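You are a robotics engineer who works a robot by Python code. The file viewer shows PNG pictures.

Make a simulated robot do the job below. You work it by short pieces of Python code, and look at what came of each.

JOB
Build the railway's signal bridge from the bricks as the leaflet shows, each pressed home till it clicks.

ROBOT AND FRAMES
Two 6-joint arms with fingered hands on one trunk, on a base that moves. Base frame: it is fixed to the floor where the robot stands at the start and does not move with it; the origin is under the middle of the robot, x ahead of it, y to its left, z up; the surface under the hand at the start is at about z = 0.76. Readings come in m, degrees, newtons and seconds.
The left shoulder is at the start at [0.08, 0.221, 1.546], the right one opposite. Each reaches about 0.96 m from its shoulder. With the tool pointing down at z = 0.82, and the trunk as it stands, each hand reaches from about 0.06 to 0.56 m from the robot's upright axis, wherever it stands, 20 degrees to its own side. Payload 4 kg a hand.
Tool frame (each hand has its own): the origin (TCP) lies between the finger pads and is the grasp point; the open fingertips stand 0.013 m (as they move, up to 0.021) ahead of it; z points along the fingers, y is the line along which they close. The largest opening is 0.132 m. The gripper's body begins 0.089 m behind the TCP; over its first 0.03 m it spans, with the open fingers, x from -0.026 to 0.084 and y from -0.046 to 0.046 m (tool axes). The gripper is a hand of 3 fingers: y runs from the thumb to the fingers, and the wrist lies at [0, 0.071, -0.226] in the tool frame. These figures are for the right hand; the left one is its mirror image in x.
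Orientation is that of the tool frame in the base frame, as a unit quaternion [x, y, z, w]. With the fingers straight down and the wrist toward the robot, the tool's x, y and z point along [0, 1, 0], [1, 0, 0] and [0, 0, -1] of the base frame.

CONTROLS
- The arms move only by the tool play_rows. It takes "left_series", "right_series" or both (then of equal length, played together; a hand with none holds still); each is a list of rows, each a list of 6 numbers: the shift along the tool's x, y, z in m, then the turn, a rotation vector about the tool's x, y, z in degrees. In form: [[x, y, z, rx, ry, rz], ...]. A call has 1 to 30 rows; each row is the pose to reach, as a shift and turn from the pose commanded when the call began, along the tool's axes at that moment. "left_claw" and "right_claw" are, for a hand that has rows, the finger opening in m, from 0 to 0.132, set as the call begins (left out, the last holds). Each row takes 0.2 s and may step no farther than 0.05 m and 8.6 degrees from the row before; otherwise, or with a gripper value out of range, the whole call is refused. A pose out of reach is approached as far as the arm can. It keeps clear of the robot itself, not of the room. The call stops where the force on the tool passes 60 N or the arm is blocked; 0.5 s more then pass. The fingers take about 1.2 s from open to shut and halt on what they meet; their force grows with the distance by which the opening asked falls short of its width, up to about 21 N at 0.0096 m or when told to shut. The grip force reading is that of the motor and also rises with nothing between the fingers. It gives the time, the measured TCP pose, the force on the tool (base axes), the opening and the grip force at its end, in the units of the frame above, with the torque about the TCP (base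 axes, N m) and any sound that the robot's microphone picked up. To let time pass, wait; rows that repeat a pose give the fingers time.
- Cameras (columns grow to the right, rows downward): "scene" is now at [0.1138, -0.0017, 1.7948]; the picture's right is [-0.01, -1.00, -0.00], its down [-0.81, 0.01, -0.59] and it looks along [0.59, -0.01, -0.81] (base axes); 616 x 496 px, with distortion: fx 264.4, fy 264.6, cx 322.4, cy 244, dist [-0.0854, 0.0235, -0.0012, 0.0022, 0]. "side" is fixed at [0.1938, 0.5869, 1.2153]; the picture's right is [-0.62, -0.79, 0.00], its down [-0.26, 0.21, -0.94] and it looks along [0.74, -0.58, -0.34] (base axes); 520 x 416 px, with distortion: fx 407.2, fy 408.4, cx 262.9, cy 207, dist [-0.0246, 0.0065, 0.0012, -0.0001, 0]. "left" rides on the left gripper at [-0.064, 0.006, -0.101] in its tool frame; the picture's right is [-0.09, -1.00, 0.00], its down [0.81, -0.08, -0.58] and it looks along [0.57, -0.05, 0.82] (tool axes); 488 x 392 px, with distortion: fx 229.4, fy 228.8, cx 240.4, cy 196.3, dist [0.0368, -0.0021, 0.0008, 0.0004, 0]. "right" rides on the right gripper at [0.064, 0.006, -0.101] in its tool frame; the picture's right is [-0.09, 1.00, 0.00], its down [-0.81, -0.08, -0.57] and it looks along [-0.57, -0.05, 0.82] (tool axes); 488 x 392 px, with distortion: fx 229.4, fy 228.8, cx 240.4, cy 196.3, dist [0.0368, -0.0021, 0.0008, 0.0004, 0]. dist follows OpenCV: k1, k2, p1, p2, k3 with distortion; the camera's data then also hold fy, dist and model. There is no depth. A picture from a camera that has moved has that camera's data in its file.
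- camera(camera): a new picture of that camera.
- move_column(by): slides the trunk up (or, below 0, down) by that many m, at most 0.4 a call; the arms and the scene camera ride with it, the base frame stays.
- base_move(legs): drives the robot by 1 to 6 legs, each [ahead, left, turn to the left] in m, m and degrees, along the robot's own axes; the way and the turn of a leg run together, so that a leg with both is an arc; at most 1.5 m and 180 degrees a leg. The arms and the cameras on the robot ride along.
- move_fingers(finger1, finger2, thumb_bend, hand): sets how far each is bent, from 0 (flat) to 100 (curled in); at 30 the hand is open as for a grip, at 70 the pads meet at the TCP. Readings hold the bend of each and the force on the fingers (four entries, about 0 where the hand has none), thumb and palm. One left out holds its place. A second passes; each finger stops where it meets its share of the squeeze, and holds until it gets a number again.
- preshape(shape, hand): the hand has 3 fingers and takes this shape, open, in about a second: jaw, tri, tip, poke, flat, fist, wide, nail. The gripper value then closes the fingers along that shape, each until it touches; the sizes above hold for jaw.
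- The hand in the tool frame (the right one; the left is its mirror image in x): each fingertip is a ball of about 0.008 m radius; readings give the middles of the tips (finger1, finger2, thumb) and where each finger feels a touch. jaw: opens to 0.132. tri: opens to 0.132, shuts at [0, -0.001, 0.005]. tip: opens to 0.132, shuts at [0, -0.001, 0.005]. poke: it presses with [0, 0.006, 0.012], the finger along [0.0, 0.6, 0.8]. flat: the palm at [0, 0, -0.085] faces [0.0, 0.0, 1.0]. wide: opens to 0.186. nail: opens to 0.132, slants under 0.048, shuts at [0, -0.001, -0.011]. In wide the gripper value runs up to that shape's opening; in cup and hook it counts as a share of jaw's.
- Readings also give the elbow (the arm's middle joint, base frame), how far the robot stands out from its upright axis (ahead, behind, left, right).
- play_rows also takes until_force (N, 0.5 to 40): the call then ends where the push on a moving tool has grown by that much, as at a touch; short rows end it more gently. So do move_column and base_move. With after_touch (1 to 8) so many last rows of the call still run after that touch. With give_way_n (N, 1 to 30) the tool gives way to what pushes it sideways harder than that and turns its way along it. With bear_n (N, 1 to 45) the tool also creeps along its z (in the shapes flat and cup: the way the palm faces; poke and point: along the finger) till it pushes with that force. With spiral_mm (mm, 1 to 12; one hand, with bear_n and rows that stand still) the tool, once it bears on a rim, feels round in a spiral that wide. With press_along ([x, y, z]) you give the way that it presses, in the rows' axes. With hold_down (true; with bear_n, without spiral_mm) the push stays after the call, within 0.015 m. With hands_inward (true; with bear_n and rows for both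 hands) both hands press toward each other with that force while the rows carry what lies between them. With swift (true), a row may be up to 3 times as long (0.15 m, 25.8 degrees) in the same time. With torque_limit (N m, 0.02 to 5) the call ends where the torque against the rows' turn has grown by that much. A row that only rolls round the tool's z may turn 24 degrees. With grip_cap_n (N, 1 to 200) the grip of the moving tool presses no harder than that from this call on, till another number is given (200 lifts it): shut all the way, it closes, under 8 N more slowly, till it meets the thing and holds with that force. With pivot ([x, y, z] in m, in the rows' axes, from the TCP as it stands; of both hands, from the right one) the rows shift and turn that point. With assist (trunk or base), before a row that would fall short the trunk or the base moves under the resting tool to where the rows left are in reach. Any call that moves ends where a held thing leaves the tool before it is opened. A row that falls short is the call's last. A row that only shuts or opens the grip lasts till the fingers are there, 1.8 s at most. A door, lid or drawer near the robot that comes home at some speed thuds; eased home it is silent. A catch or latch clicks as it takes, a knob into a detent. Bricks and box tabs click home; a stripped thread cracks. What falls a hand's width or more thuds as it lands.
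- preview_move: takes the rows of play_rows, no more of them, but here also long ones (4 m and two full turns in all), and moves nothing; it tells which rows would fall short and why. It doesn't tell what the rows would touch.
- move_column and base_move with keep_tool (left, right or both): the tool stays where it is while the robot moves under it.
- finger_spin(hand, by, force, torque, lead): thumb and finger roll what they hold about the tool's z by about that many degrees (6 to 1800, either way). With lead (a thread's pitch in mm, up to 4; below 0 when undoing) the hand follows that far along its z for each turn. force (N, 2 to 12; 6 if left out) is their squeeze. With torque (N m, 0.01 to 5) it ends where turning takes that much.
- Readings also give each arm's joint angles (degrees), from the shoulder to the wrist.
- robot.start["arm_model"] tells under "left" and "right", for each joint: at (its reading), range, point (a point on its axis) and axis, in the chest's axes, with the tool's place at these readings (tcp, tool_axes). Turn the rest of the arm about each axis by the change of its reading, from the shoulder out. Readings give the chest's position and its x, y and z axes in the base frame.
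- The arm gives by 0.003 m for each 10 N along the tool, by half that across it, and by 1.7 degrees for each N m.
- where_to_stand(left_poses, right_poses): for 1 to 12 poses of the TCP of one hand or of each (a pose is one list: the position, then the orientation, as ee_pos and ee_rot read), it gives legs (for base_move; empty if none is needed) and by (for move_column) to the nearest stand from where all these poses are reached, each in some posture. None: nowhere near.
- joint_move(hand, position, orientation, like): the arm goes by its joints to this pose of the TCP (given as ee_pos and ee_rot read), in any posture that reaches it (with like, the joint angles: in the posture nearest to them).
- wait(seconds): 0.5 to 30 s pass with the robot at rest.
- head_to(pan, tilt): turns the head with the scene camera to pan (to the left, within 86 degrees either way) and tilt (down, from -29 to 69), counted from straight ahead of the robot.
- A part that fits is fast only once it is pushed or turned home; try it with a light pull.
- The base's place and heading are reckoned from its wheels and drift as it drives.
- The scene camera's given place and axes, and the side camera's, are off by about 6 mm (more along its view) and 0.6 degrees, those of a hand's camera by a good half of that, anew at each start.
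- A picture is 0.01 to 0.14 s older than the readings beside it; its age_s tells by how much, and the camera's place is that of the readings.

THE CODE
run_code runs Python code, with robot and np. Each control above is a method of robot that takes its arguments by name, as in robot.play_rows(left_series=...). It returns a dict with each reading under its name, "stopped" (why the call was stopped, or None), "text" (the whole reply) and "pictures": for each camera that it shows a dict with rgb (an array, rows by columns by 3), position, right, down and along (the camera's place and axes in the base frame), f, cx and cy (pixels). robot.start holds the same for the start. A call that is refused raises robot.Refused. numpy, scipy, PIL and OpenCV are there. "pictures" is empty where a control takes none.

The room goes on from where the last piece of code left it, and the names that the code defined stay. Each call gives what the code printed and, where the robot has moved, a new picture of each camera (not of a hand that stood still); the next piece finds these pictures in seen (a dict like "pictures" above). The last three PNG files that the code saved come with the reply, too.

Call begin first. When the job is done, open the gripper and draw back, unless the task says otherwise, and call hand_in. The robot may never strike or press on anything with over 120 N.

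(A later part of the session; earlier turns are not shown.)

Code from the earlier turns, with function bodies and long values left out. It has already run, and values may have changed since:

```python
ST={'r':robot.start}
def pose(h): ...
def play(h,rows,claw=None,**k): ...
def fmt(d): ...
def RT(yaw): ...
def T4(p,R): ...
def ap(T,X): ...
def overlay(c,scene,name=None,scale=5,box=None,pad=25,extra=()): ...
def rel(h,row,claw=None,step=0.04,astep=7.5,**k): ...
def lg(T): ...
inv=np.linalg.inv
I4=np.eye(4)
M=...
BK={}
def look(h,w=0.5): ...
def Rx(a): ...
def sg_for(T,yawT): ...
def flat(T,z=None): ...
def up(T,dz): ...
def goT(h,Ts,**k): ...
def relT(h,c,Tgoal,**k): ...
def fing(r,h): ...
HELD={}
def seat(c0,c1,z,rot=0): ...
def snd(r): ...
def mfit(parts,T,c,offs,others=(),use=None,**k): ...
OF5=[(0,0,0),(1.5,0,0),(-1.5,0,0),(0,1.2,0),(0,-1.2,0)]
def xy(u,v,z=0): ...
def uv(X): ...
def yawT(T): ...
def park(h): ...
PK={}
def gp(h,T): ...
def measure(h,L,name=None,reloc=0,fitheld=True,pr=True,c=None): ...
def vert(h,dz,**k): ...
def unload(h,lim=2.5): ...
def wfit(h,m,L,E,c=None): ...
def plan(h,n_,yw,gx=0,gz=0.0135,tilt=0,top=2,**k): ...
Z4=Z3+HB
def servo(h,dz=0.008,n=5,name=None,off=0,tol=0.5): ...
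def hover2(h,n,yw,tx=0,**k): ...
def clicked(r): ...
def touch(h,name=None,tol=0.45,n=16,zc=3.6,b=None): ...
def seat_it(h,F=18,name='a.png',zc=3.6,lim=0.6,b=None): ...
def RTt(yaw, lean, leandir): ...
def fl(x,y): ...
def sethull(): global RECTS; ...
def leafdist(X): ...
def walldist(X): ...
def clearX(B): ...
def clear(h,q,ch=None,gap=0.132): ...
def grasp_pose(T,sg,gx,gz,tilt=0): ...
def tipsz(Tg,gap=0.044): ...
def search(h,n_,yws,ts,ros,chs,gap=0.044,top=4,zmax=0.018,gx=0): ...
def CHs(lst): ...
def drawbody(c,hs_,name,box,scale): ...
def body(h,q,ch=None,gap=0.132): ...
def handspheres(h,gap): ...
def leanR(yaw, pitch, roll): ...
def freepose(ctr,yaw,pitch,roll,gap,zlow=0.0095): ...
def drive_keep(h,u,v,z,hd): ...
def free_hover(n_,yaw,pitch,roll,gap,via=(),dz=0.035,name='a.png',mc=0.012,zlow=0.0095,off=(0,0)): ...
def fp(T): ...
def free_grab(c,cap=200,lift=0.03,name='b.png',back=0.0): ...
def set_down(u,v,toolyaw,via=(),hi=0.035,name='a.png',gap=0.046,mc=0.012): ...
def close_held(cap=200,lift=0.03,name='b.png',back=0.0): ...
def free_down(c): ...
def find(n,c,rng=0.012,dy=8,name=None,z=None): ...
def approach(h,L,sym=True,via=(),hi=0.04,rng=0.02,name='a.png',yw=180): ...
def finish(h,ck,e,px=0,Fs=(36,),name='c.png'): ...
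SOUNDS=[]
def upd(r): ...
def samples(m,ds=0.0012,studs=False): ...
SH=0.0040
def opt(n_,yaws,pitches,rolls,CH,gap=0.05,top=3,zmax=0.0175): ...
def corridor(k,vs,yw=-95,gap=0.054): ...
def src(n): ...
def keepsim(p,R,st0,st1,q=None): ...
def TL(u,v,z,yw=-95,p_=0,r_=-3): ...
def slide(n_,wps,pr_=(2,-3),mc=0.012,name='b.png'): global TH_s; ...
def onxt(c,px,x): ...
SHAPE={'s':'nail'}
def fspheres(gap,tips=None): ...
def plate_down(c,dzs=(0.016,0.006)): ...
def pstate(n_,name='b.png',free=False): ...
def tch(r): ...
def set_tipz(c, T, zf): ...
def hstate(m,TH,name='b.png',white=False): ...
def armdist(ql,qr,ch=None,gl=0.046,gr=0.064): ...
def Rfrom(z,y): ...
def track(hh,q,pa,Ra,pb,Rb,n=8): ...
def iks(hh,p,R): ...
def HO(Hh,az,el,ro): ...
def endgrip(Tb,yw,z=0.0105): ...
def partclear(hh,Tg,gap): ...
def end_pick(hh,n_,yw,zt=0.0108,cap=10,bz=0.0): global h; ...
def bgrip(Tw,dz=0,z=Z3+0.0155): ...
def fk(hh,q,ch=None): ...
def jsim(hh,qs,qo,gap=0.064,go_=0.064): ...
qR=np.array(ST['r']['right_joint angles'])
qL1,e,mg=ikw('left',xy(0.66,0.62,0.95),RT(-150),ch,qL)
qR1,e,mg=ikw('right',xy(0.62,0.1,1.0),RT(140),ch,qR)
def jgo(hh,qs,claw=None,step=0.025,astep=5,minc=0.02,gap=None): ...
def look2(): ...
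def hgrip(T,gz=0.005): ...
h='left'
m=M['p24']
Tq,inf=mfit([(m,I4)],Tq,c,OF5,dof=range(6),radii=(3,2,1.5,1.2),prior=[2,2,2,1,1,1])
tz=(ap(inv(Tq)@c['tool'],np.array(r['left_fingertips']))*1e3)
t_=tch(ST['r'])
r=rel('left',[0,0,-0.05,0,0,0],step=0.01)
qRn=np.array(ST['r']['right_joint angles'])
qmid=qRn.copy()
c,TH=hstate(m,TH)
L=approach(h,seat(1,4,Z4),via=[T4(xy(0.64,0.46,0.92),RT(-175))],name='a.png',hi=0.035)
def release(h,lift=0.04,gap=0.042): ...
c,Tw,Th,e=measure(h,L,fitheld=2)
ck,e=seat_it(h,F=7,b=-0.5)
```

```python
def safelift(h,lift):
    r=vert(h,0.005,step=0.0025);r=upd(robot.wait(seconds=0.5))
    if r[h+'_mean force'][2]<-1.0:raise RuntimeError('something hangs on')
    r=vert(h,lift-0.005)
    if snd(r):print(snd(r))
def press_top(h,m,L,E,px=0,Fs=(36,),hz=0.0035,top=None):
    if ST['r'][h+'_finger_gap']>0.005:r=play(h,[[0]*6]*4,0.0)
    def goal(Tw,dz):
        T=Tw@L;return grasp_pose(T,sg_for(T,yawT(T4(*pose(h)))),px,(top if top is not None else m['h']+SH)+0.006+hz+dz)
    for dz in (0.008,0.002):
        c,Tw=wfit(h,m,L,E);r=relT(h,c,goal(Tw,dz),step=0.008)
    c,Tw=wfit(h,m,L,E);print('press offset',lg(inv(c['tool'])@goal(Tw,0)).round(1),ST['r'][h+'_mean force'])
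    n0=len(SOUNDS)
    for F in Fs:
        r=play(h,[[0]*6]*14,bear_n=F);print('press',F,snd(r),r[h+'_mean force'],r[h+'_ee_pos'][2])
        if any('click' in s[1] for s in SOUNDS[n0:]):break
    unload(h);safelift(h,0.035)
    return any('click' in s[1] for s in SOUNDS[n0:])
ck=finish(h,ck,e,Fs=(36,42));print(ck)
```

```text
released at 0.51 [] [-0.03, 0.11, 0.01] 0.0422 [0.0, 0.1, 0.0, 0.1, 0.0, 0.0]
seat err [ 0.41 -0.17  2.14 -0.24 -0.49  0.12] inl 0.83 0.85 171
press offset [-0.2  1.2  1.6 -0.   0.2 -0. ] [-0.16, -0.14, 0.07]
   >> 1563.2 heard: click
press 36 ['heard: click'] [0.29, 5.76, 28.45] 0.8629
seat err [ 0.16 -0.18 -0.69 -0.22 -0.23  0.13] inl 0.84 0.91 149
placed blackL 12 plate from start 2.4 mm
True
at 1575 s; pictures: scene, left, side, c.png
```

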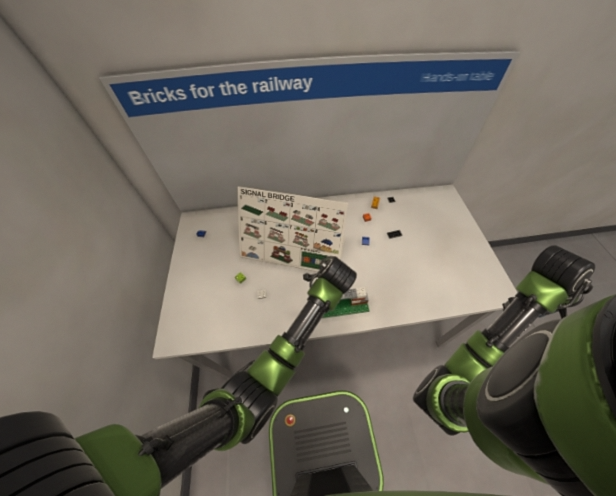

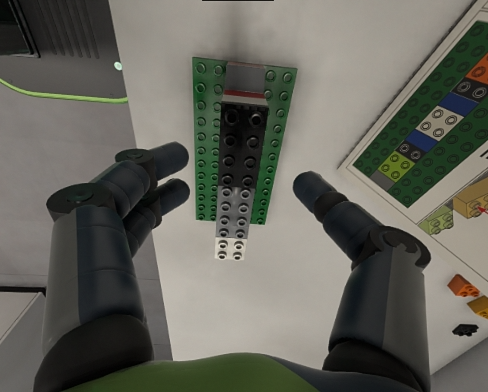

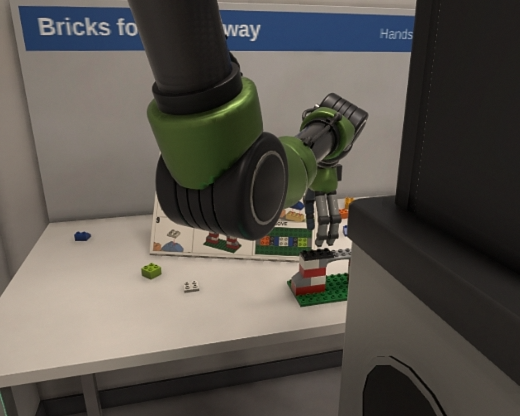

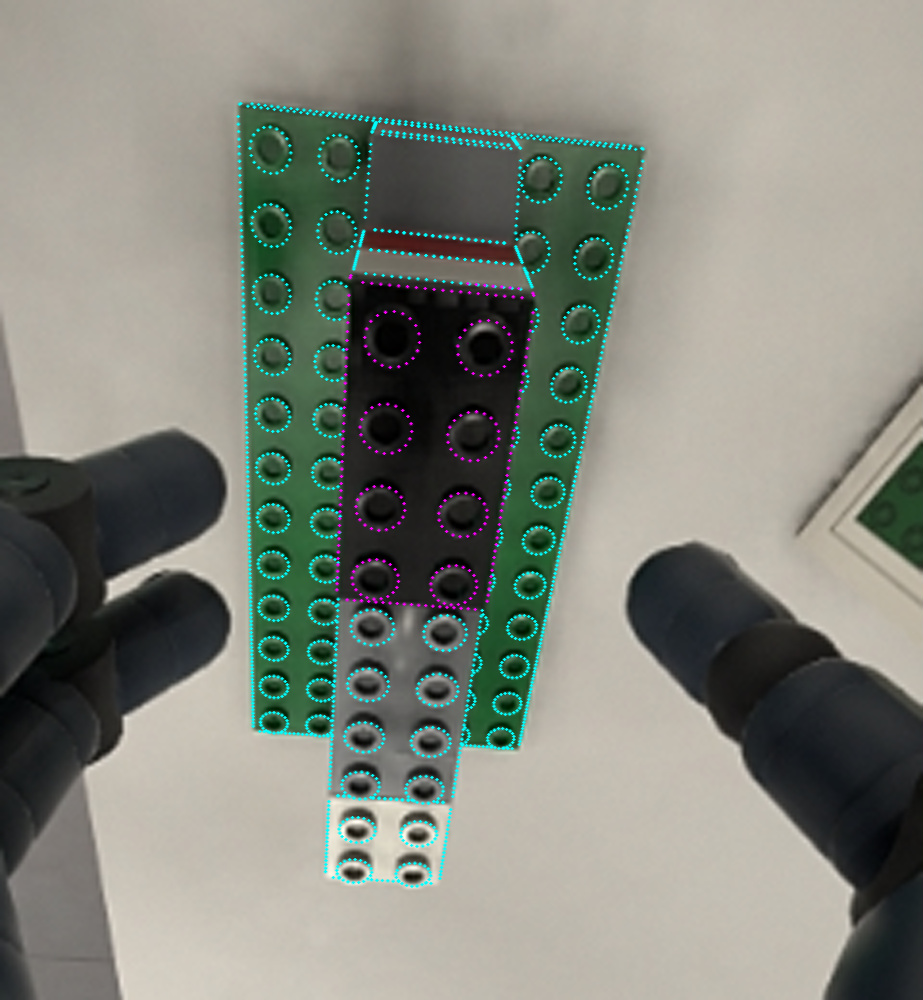

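```python
goT(h,[up(T4(*pose(h)),0.03)])
c=hover2(h,'wp',-150 if False else -179,tx=0,gz=0.0105,gap=0.042,dz=0.04,via=[T4(xy(0.68,0.50,0.90),RT(-175))])
print(ST['r'][h+'_joint angles'])
def gpj(T,dz=0):return up(gp(h,T),dz)@T4([0,0,0],Rx(-2))
n_='wp'
for dz in(0.014,0.003):
    r=relT(h,c,gpj(BK[n_]['T'],dz),step=0.005);c=look(h);T,inf=find(n_,c,0.003,2);BK[n_]['T']=T
r=relT(h,c,gpj(T,0.002),step=0.005);upd(robot.wait(seconds=0.5));v_=pose(h)[1].T@[0,0,-1.]
r=play(h,[np.r_[v_*0.0007*(i+1),0,0,0] for i in range(12)],until_force=1.5);c,T=pstate(n_)
r=play(h,[[0]*6]*6,bear_n=6);c,T=pstate(n_);print(tch(ST['r']))
```

```text
wp uvz=[0.7205 0.5803 0.7605] tilt=[0. 0.] yawT=90.63 0.87 179 moved 2.2 mm
[-9.9, 7.5, 0.0, 80.0, -8.2, -48.0, -166.8]
wp uvz=[0.7206 0.5784 0.7605] tilt=[0. 0.] yawT=90.48 0.95 180 moved 1.9 mm
wp uvz=[0.7203 0.5795 0.7605] tilt=[0. 0.] yawT=90.63 0.78 176 moved 1.1 mm
uvz=[0.7208 0.5783 0.7595] tilt=[0. 0.] yawT=90.62 0.92 167 F [0.51, 0.58, 1.85] gap 0.0413 ff [0.0, 0.0, 0.0, 0.1, 2.3, 0.0] tcp z 15.4
[[13.5, 29.3, 11.4], [-10.3, 28.3, 11.4], [1.5, -29.8, 11.0]]
uvz=[0.721  0.5785 0.7597] tilt=[0. 0.] yawT=90.62 0.93 169 F [0.64, 0.9, 7.15] gap 0.0417 ff [0.0, 0.0, 0.1, 0.0, 7.0, 0.0] tcp z 14.9
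[[13.4, 29.3, 10.5], [-10.4, 28.4, 10.5], [1.3, -29.7, 10.5]]
[None, None, (74, 9.3)]
at 1588 s; pictures: scene, left, side, a.png, b.png
```

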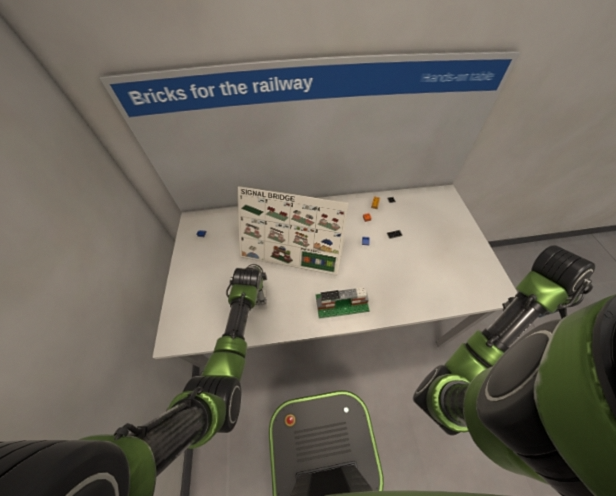

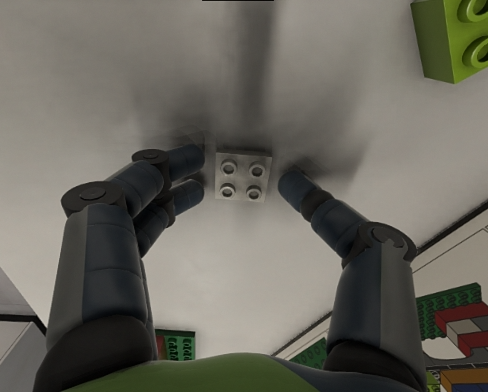

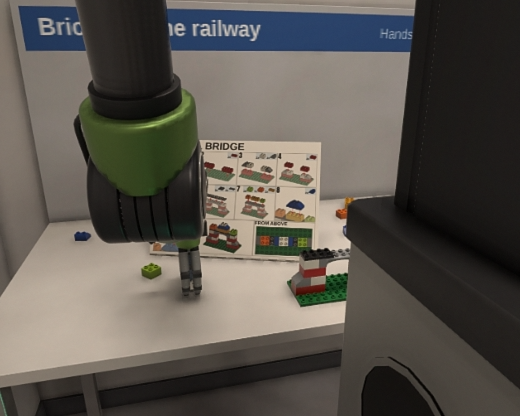

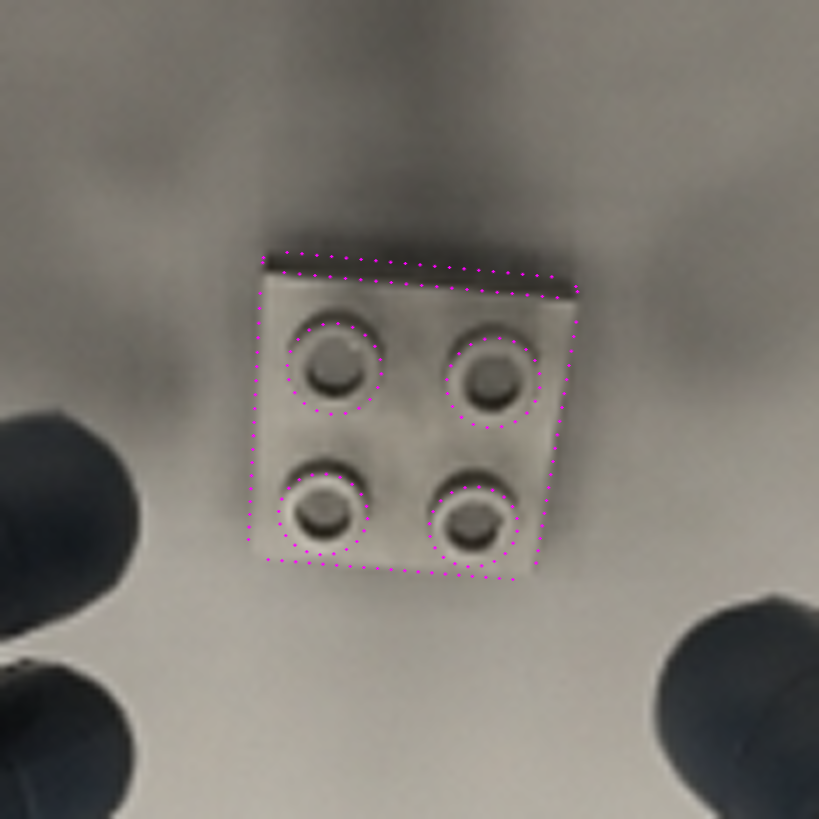

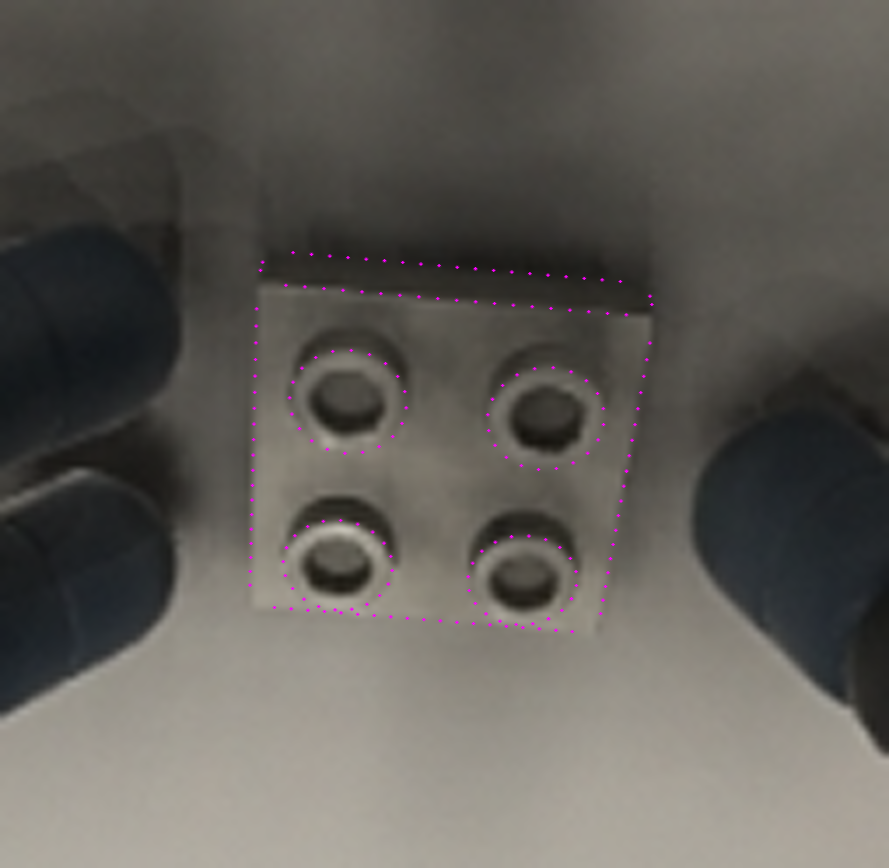

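```python
unload(h,1.5);vert(h,0.002);c=look(h);T,inf=find(n_,c,0.003,2);BK[n_]['T']=T
r=relT(h,c,up(gp(h,T),0.0012)@T4([0,0,0],Rx(0.3)),step=0.002);upd(robot.wait(seconds=0.5))
r=play(h,[np.r_[v_*0.0007*(i+1),0,0,0] for i in range(12)],until_force=1.5)
r=play(h,[[0]*6]*6,bear_n=5);c,T=pstate(n_);print(tch(ST['r']))
r=play(h,[[0]*6]*8,0.0,bear_n=5,grip_cap_n=5);c,T=pstate(n_,free=True);print(tch(ST['r']))
for i in range(4):
    r=vert(h,0.0012,step=0.0006);r=upd(robot.wait(seconds=0.5));print(r[h+'_mean force'],r[h+'_finger_gap'],r[h+'_finger forces'],tch(r),snd(r))
    if r[h+'_finger_gap']<0.024:break
c,T=pstate(n_,free=True)
```

```text
wp uvz=[0.7206 0.5788 0.7605] tilt=[0. 0.] yawT=90.58 0.88 176 moved 0.7 mm
uvz=[0.7212 0.5788 0.7593] tilt=[0. 0.] yawT=90.64 0.89 163 F [-0.93, -0.6, 3.52] gap 0.0416 ff [3.0, 0.5, 0.0, 0.0, 0.1, 0.0] tcp z 14.2
[[12.4, 29.1, 9.5], [-11.5, 29.4, 10.5], [-0.7, -30.6, 10.8]]
[(88, 8.4), (85, 9.9), None]
uvz=[0.7209 0.5782 0.7593] tilt=[0.02 0.82] yawT=90.96 0.87 117 F [0.46, 1.28, 4.64] gap 0.0255 ff [2.8, 2.9, 0.1, 0.1, 5.9, 0.0] tcp z 13.8
[[11.2, 21.3, 9.5], [-10.7, 21.3, 10.1], [0.3, -19.6, 10.9]]
[(35, 5.9), (43, 7.0), (49, 6.5)]
[-0.48, 0.46, 3.91] 0.0243 [1.8, 1.8, 0.0, 0.0, 3.4, 0.0] [(49, 6.9), (43, 7.2), (67, 7.7)] []
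[-0.91, -0.32, 3.52] 0.0232 [1.2, 1.8, 0.0, 0.1, 2.7, 0.0] [(52, 7.3), (54, 6.0), (87, 10.4)] []
uvz=[0.722  0.5778 0.76  ] tilt=[-0.62  0.2 ] yawT=91.19 0.86 94 F [-1.57, -0.28, 4.41] gap 0.0231 ff [1.3, 1.8, 0.0, 0.0, 2.7, 0.0] tcp z 16.6
[[12.8, 19.0, 13.6], [-11.8, 19.6, 12.1], [-0.7, -14.5, 15.3]]
at 1604 s; pictures: scene, left, side, b.png
```

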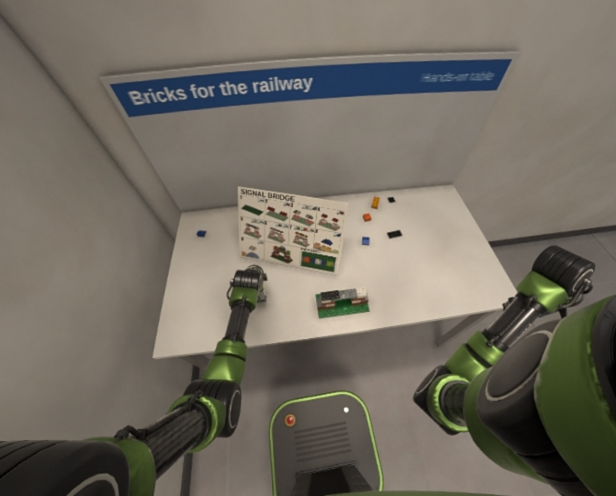

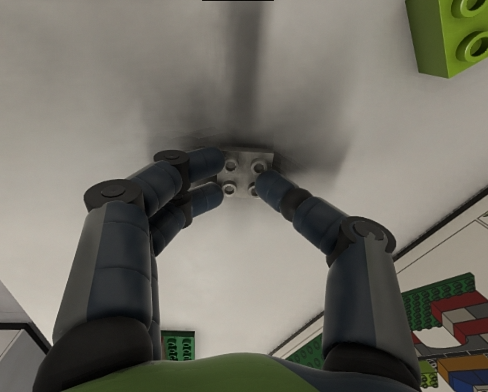

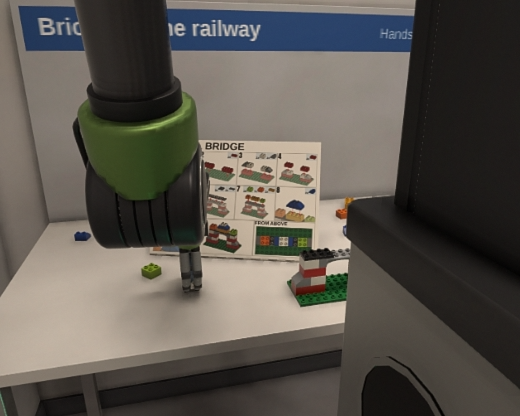

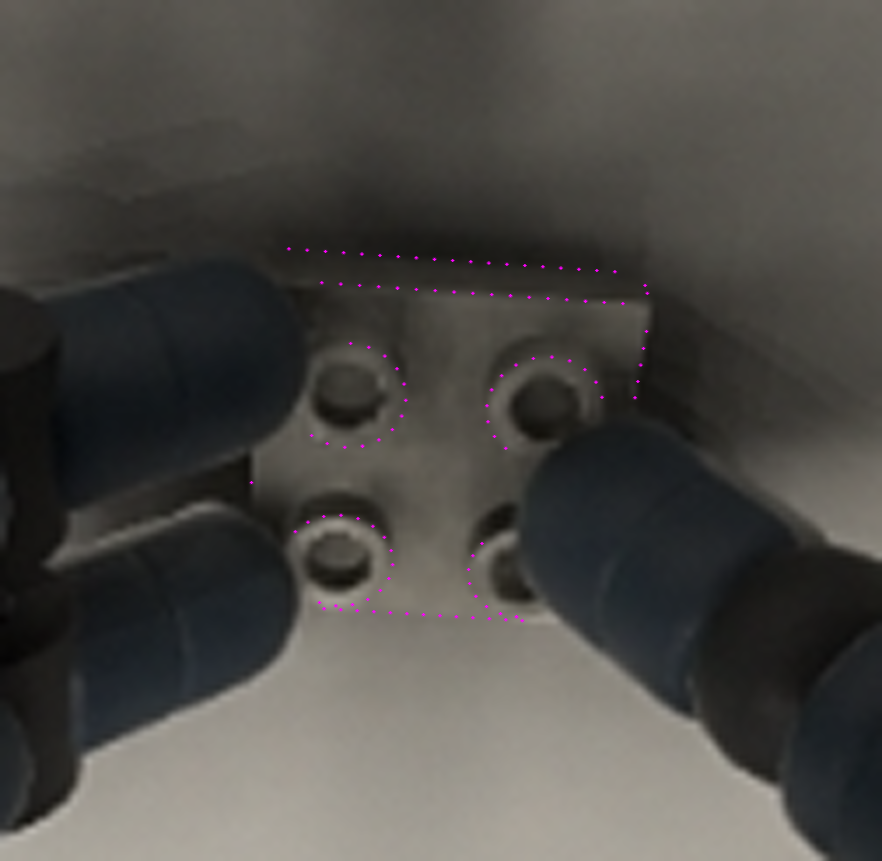

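```python
r=play(h,[[0]*6]*5,0.044,grip_cap_n=200);r=upd(robot.wait(seconds=0.5));print(fing(r,h))
vert(h,0.05);r=upd(robot.preshape(shape='nail',hand=h));SHAPE['s']='nail';r=play(h,[[0]*6]*6,0.044)
c=look(h);T,inf=find('wp',c,0.004,4);BK['wp']['T']=T;PK[h].update(gz=-0.007,gap=0.044)
def nail_pick(c,cap=6,op=0.0195,name='b.png'):
    p=PK[h];n_=p['n'];m=M[BK[n_]['k']]
    for dz in(0.016,0.006):
        r=relT(h,c,up(gp(h,BK[n_]['T']),dz),step=0.006);c=look(h)
        if snd(r) or abs(ST['r'][h+'_mean force'][2])>2:raise RuntimeError(str(snd(r)))
        T,inf=find(n_,c,0.003,2)
        if inf['inl']<0.5:overlay(c,[(m,T)],'bad.png',7,pad=35);raise RuntimeError('poor fit')
        BK[n_]['T']=T
    for i in range(3):
        r=relT(h,c,up(gp(h,T),0.004),step=0.006);c=look(h);T,inf=find(n_,c,0.002,2);BK[n_]['T']=T;e=lg(inv(c['tool'])@up(gp(h,T),0.004))
        if np.abs(e[:2]).max()<0.7:break
    v_=pose(h)[1].T@[0,0,-1.]
    r=play(h,[np.r_[v_*0.0007*(i+1),0,0,0] for i in range(12)],until_force=1.5)
    if not r['stopped']:raise RuntimeError('no touch')
    r=play(h,[[0]*6]*7,op,grip_cap_n=cap);print('shut',fing(r,h),tch(r))
    for i in range(6):
        r=vert(h,0.0012,step=0.0006);r=upd(robot.wait(seconds=0.5));print(r[h+'_mean force'],r[h+'_finger_gap'],r[h+'_finger forces'],tch(r),snd(r))
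        if r[h+'_mean force'][2]<0.6 and i>1:break
    vert(h,0.003,step=0.001);c,T=pstate(n_,name,free=True)
    return c,inv(c['tool'])@T
c,TH=nail_pick(c)
```

```text
gap=0.0438 gf=0.0 ff=[0.0, 0.0, 0.0, 0.0, 0.1, 0.1] tips=[[-0.0124, 0.0303, 0.0048], [0.0121, 0.03, 0.0049], [-0.0008, -0.0318, 0.0045]] F=[0.2, -0.2, -0.3]
wp uvz=[0.7224 0.5786 0.7605] tilt=[0. 0.] yawT=91.07 0.93 181 moved 1.8 mm
wp uvz=[0.7229 0.5786 0.7605] tilt=[0. 0.] yawT=90.96 0.93 172 moved 0.5 mm
wp uvz=[0.7228 0.5781 0.7605] tilt=[0. 0.] yawT=91.19 0.91 165 moved 0.5 mm
wp uvz=[0.7221 0.5789 0.7605] tilt=[0. 0.] yawT=91.28 0.8 170 moved 1.1 mm
wp uvz=[0.7226 0.579  0.7605] tilt=[0. 0.] yawT=91.01 0.93 168 moved 0.6 mm
wp uvz=[0.7234 0.5793 0.7605] tilt=[0. 0.] yawT=90.90 0.85 170 moved 0.8 mm
shut gap=0.0255 gf=5.0 ff=[1.8, 1.7, 0.0, 0.0, 3.0, 0.1] tips=[[-0.0129, 0.0197, -0.0107], [0.0124, 0.0192, -0.0108], [-0.0004, -0.0205, -0.0133]] F=[-0.1, 0.3, 4.0] [(46, 7.7), (47, 6.6), (65, 8.2)]
[-0.09, 0.51, 2.26] 0.0247 [2.0, 2.2, 0.0, 0.1, 5.0, 0.0] [(55, 7.8), (47, 8.0), (77, 9.9)] []
[0.31, -0.49, 1.13] 0.0243 [1.7, 1.7, 0.0, 0.0, 4.1, 0.0] [(64, 8.8), (60, 9.7), (83, 9.6)] []
[0.24, 0.0, 0.33] 0.0236 [1.3, 1.5, 0.0, 0.0, 3.2, 0.0] [(56, 10.7), (58, 10.3), (82, 10.3)] []
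uvz=[0.7236 0.5782 0.7629] tilt=[-0.18  0.43] yawT=90.88 0.87 115 F [-0.22, 0.14, 0.08] gap 0.0232 ff [1.9, 1.9, 0.1, 0.1, 4.0, 0.0] tcp z 4.3
[[12.1, 20.2, 12.6], [-11.9, 20.5, 13.0], [-0.5, -16.8, 16.7]]
at 1629 s; pictures: scene, left, side, b.png
```

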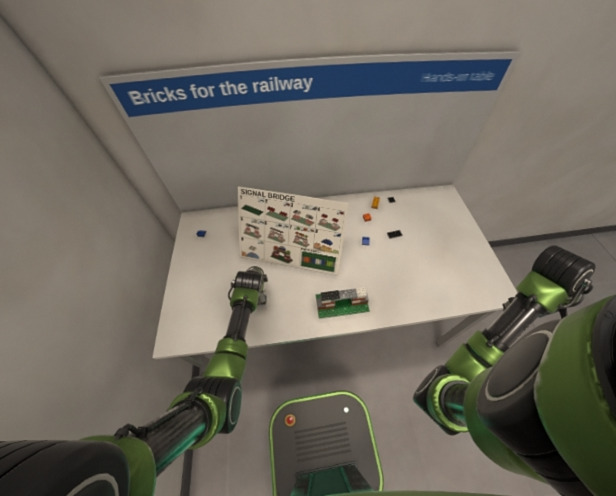

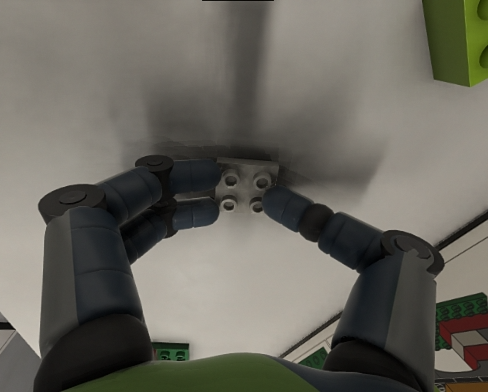

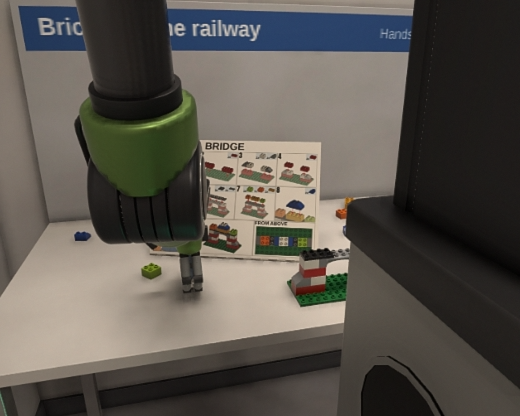

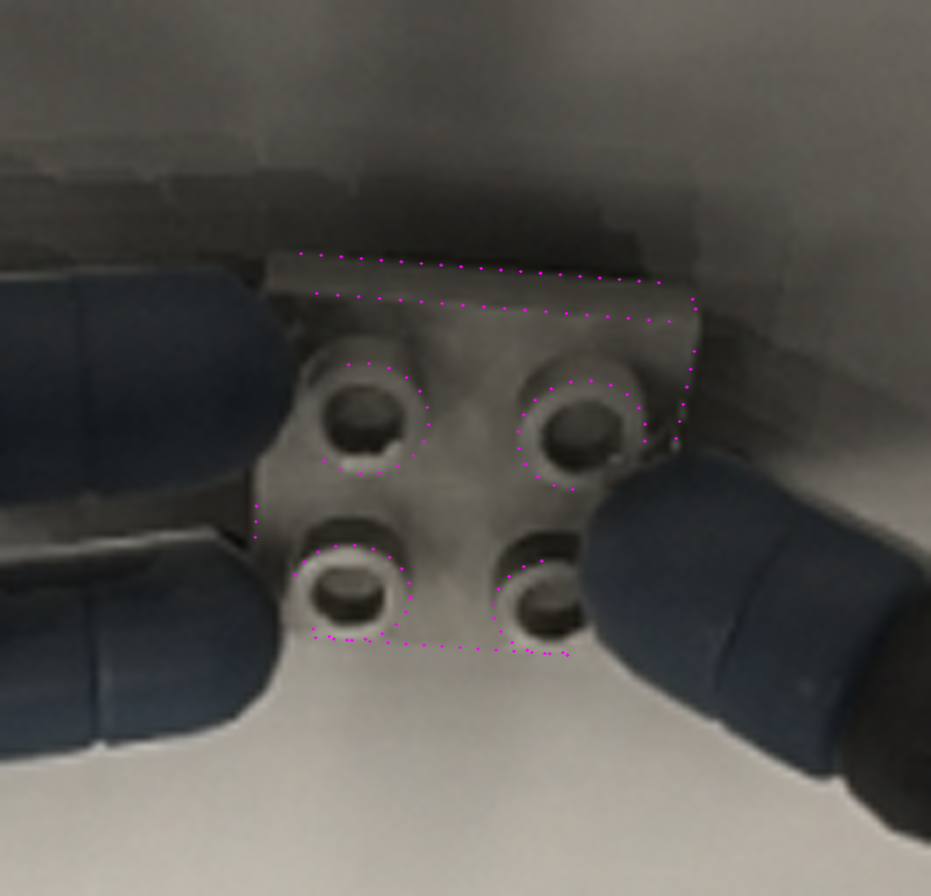

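```python
m=M['p22']
for i in range(6):
    r=upd(robot.wait(seconds=6))
    r=play(h,[[0.012,0,0,0,0,0],[-0.012,0,0,0,0,0],[0,0.012,0,0,0,0],[0,-0.012,0,0,0,0],[0,0,0,0,0,0]])
    c,TH=hstate(m,TH,white=True);print('   ',ST['r'][h+'_finger forces'],tch(ST['r']),snd(r))
    if r['stopped']:break
```

```text
1636.4 [-0.0007  0.0022  0.0041] uvz=[0.7243 0.5795 0.7615] tilt=[-0.31  0.02] yawT=90.43 0.79 gap 0.0196 ff [0.0, 1.5] [[19.6, 15.0], [20.0, 15.1], [-17.2, 16.3]]
    [0.0, 0.0, 0.1, 0.0, 1.5, 0.0] [None, None, (82, 11.5)] ['stopped in row 1 (left hand): the held thing left the tool; the commanded pose is now the measured one']
at 1636 s; pictures: scene, left, side, b.png
```

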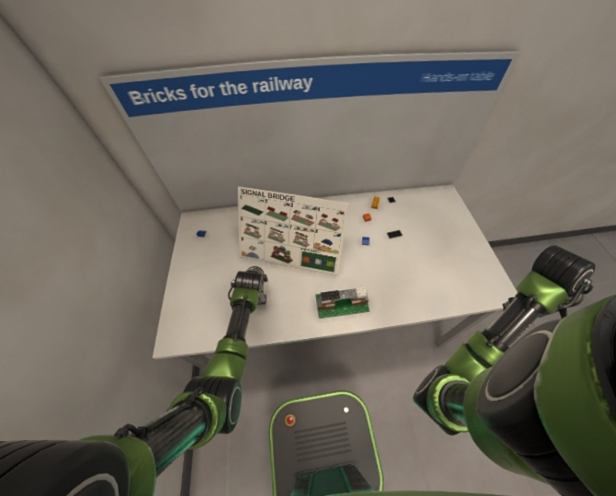

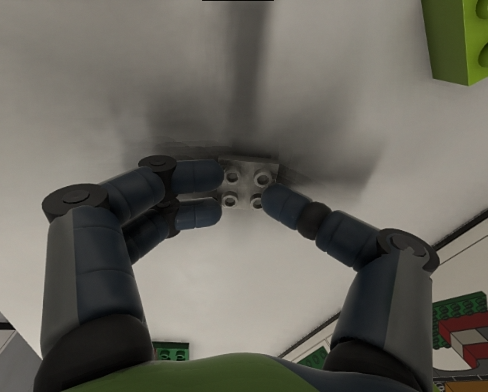

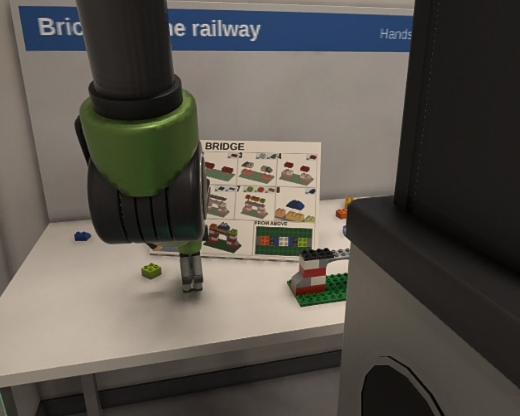

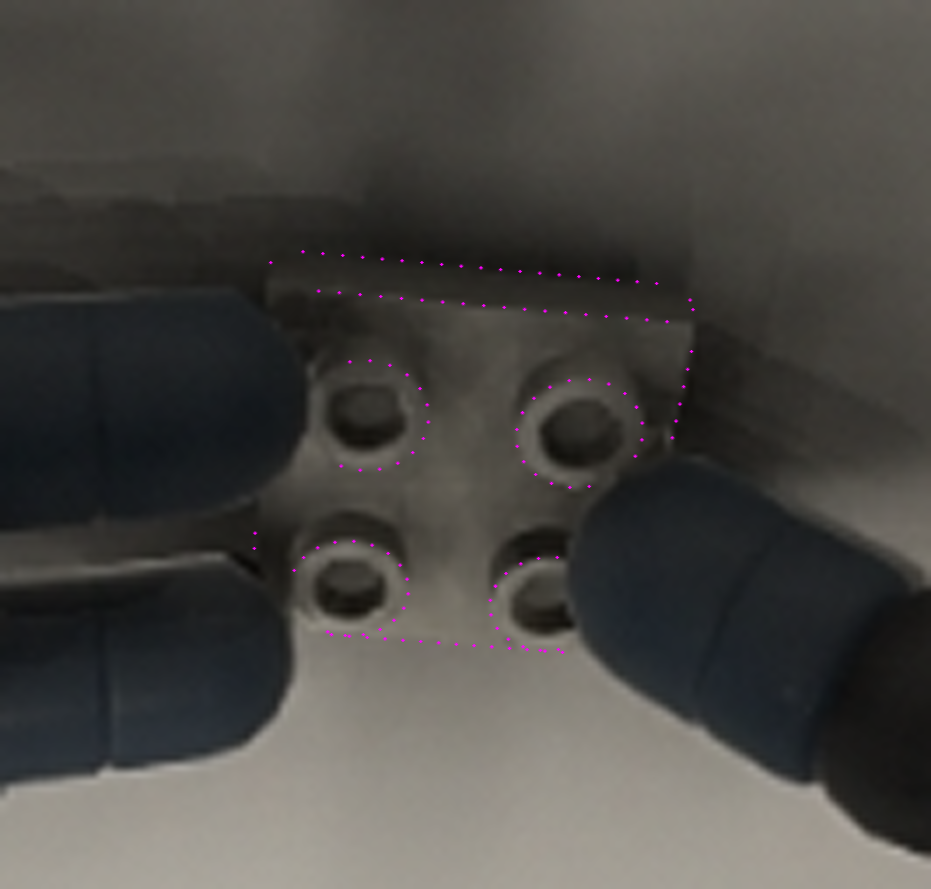

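```python
vert(h,-0.002,step=0.001)
for g in(0.026,0.034,0.044):
    r=play(h,[[0]*6]*4,g,grip_cap_n=200);r=upd(robot.wait(seconds=0.5));print(fing(r,h))
c=look(h);T,inf=find('wp',c,0.008,10,'a.png');BK['wp']['T']=T;c,T=pstate('wp',free=True)
```

```text
gap=0.026 gf=0.1 ff=[0.0, 0.0, 0.1, 0.0, 0.1, 0.0] tips=[[-0.0122, 0.0203, -0.011], [0.0121, 0.0214, -0.0116], [0.0004, -0.0216, -0.0123]] F=[0.1, -0.5, -0.4]
gap=0.0341 gf=0.0 ff=[0.0, 0.0, 0.1, 0.0, 0.0, 0.1] tips=[[-0.0126, 0.0247, -0.0112], [0.012, 0.025, -0.0108], [0.0, -0.0263, -0.0117]] F=[-0.2, -0.2, 0.6]
gap=0.0442 gf=0.0 ff=[0.0, 0.0, 0.0, 0.0, 0.0, 0.1] tips=[[-0.0115, 0.0308, -0.0111], [0.0121, 0.0299, -0.0108], [-0.0003, -0.0309, -0.012]] F=[0.3, 0.3, 0.3]
wp uvz=[0.7257 0.5785 0.7605] tilt=[0. 0.] yawT=90.23 0.93 171 moved 2.4 mm
uvz=[0.7257 0.5782 0.7601] tilt=[0.08 0.51] yawT=90.24 0.89 166 F [-0.16, 0.18, 0.12] gap 0.0442 ff [0.0, 0.0, 0.0, 0.0, 0.0, 0.1] tcp z 4.1
[[10.5, 34.8, 15.5], [-13.0, 33.6, 14.9], [0.2, -27.0, 16.7]]
at 1644 s; pictures: scene, left, side, a.png, b.png
```

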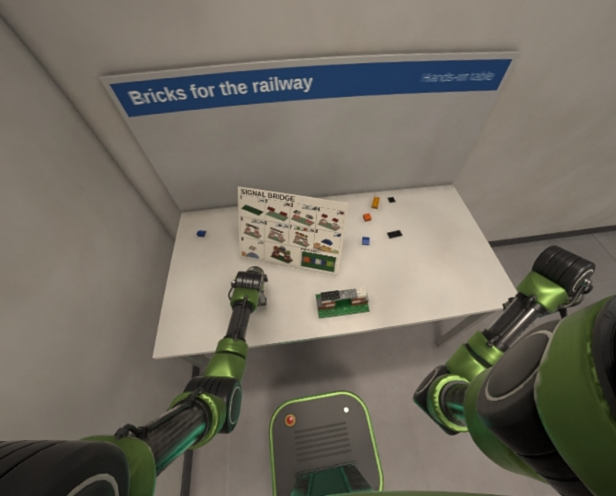

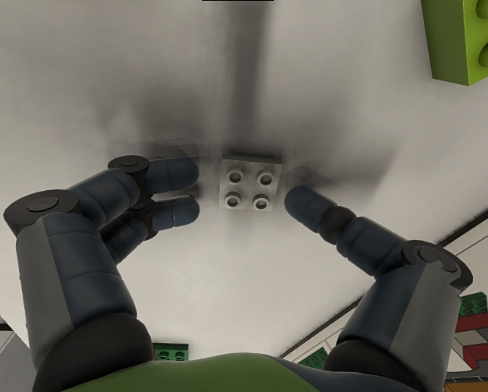

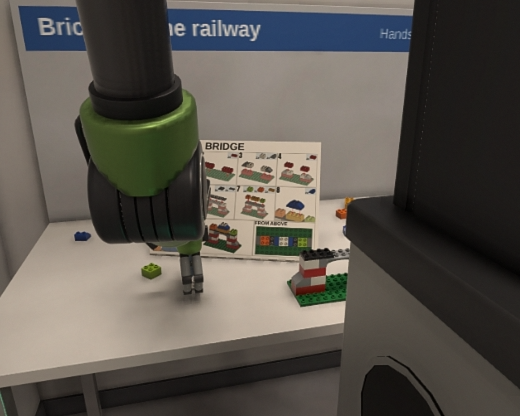

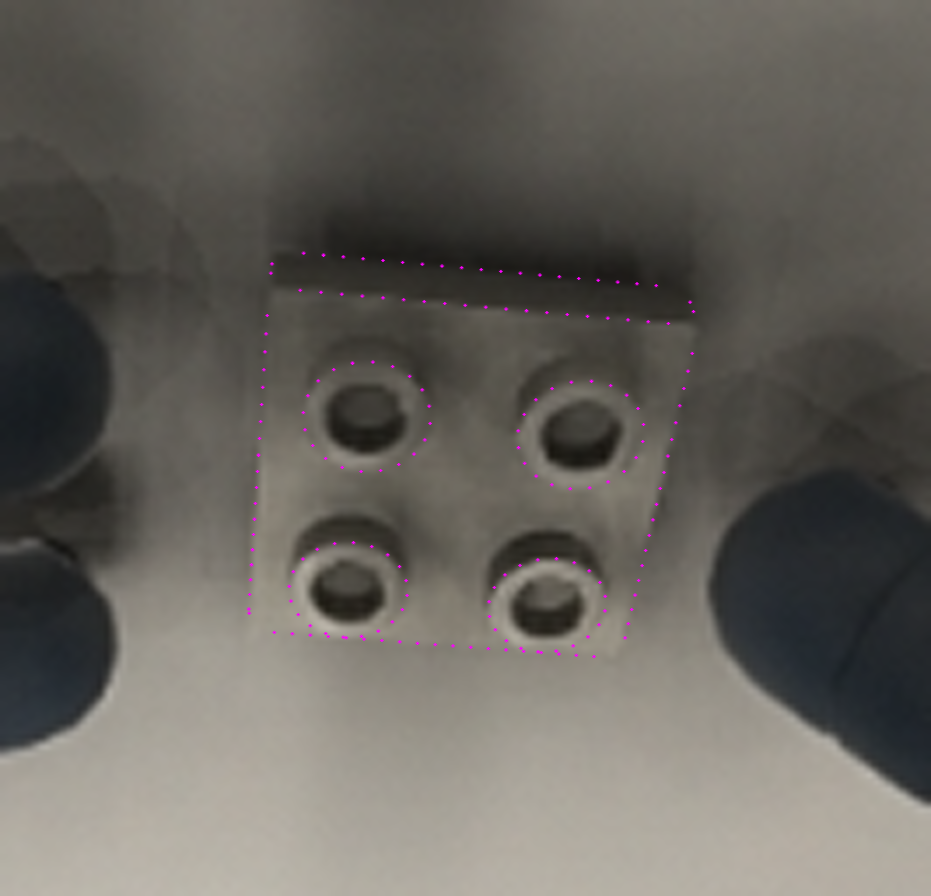

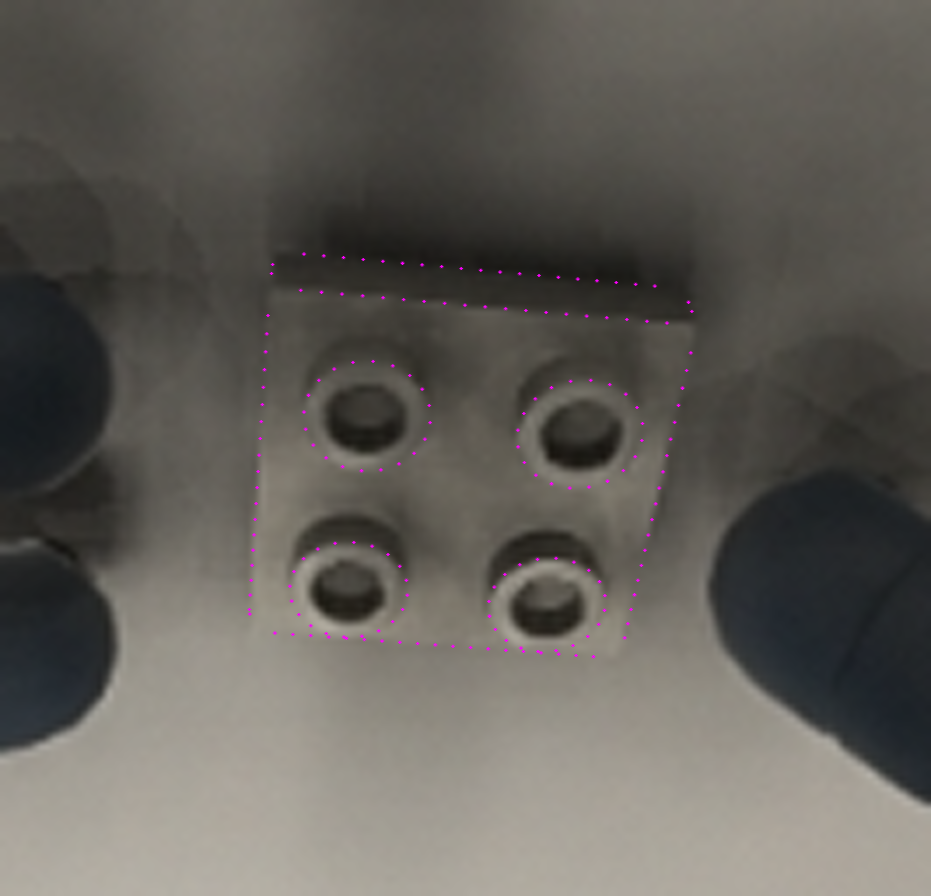

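```python
BK['wp']['T']=flat(T)
c,TH=nail_pick(c,cap=6,op=0.0)
def holdtest(TH,m,white,n=6,w=6):
    for i in range(n):
        r=upd(robot.wait(seconds=w))
        r=play(h,[[0.012,0,0,0,0,0],[-0.012,0,0,0,0,0],[0,0.012,0,0,0,0],[0,-0.012,0,0,0,0],[0,0,0,0,0,0]])
        c,TH=hstate(m,TH,white=white);print('   ',ST['r'][h+'_finger forces'],tch(ST['r']),snd(r))
        ff=ST['r'][h+'_finger forces']
        if r['stopped'] or ff[0]+ff[1]<1 or abs(ff[0]+ff[1]-ff[4])>3:break
    return c,TH
c,TH=holdtest(TH,M['p22'],True)
```

```text
wp uvz=[0.7267 0.5789 0.7605] tilt=[0. 0.] yawT=89.89 0.9 172 moved 1.2 mm
wp uvz=[0.7259 0.5793 0.7605] tilt=[0. 0.] yawT=89.81 0.74 169 moved 0.8 mm
wp uvz=[0.726  0.5783 0.7605] tilt=[0. 0.] yawT=90.09 0.9 170 moved 1.1 mm
wp uvz=[0.7255 0.5799 0.7605] tilt=[0. 0.] yawT=90.00 0.7 168 moved 1.7 mm
wp uvz=[0.7265 0.5793 0.7605] tilt=[0. 0.] yawT=89.96 0.91 171 moved 1.2 mm
shut gap=0.0247 gf=4.9 ff=[2.1, 2.1, 0.0, 0.1, 3.6, 0.0] tips=[[-0.0117, 0.0198, -0.0109], [0.0115, 0.0206, -0.0107], [0.0002, -0.019, -0.0127]] F=[-1.7, -0.1, 4.8] [(48, 7.2), (45, 9.1), (61, 6.5)]
[-0.53, -0.08, 2.37] 0.0246 [1.3, 1.3, 0.0, 0.1, 3.1, 0.1] [(49, 6.9), (49, 8.2), (73, 8.4)] []
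[0.13, 0.75, 2.34] 0.0235 [1.7, 1.7, 0.1, 0.1, 5.1, 0.1] [(52, 8.8), (56, 7.6), (76, 9.6)] []
[-0.15, 0.32, 0.02] 0.0237 [2.0, 1.9, 0.0, 0.0, 4.5, 0.0] [(50, 8.4), (55, 8.0), (77, 8.4)] []
uvz=[0.7278 0.5765 0.7596] tilt=[ 1.56 -2.32] yawT=89.86 0.57 93 F [-0.31, 0.11, -0.16] gap 0.0237 ff [2.0, 2.0, 0.0, 0.1, 4.4, 0.0] tcp z 4.7
[[14.9, 21.5, 15.2], [-9.1, 20.4, 16.6], [3.9, -17.1, 19.0]]
1668.9 [0.0011 0.0016 0.0024] uvz=[0.7264 0.5787 0.7621] tilt=[ 2.55 -0.25] yawT=89.23 0.8 gap 0.0232 ff [2.5, 4.9] [[20.6, 12.6], [21.3, 12.5], [-16.8, 16.5]]
    [2.5, 2.4, 0.0, 0.0, 4.9, 0.0] [(55, 9.0), (54, 9.3), (79, 11.4)] []
1677.0 [0.0005 0.0015 0.0013] uvz=[0.7271 0.5792 0.7657] tilt=[ 1.66 -0.22] yawT=89.22 0.88 gap 0.0231 ff [2.1, 4.1] [[20.3, 11.9], [21.1, 11.8], [-17.1, 15.2]]
    [2.1, 2.0, 0.1, 0.1, 4.1, 0.1] [(55, 7.9), (50, 8.4), (79, 10.3)] []
1685.1 [0.0005 0.0015 0.0013] uvz=[0.7278 0.5781 0.7629] tilt=[1.33 0.24] yawT=89.51 0.81 gap 0.0228 ff [2.0, 4.1] [[20.2, 12.1], [21.1, 11.7], [-17.2, 15.0]]
    [2.0, 2.0, 0.0, 0.0, 4.1, 0.0] [(58, 8.5), (50, 8.7), (79, 10.3)] []
1693.2 [0.0002 0.0015 0.002 ] uvz=[0.7283 0.5793 0.762 ] tilt=[0.42 0.09] yawT=89.36 0.89 gap 0.0206 ff [2.9, 6.0] [[20.6, 11.3], [21.0, 11.6], [-17.9, 14.3]]
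    [2.9, 2.9, 0.1, 0.1, 6.0, 0.0] [(47, 8.7), (50, 8.7), (76, 10.6)] []
1701.4 [0.0003 0.0015 0.0021] uvz=[0.7279 0.5796 0.7614] tilt=[0.29 0.15] yawT=89.46 0.88 gap 0.0206 ff [3.0, 5.9] [[20.6, 11.5], [21.0, 11.7], [-17.9, 14.4]]
    [3.0, 3.0, 0.0, 0.0, 5.9, 0.0] [(51, 7.9), (48, 8.5), (75, 10.4)] []
1709.6 [0.0005 0.0019 0.0024] uvz=[0.7286 0.5784 0.7633] tilt=[ 0.79 -0.24] yawT=89.89 0.86 gap 0.0202 ff [3.4, 6.4] [[20.9, 11.6], [21.5, 11.9], [-17.5, 14.9]]
    [3.4, 2.9, 0.0, 0.0, 6.4, 0.1] [(48, 8.2), (50, 8.5), (76, 10.6)] []
at 1710 s; pictures: scene, left, side, b.png
```

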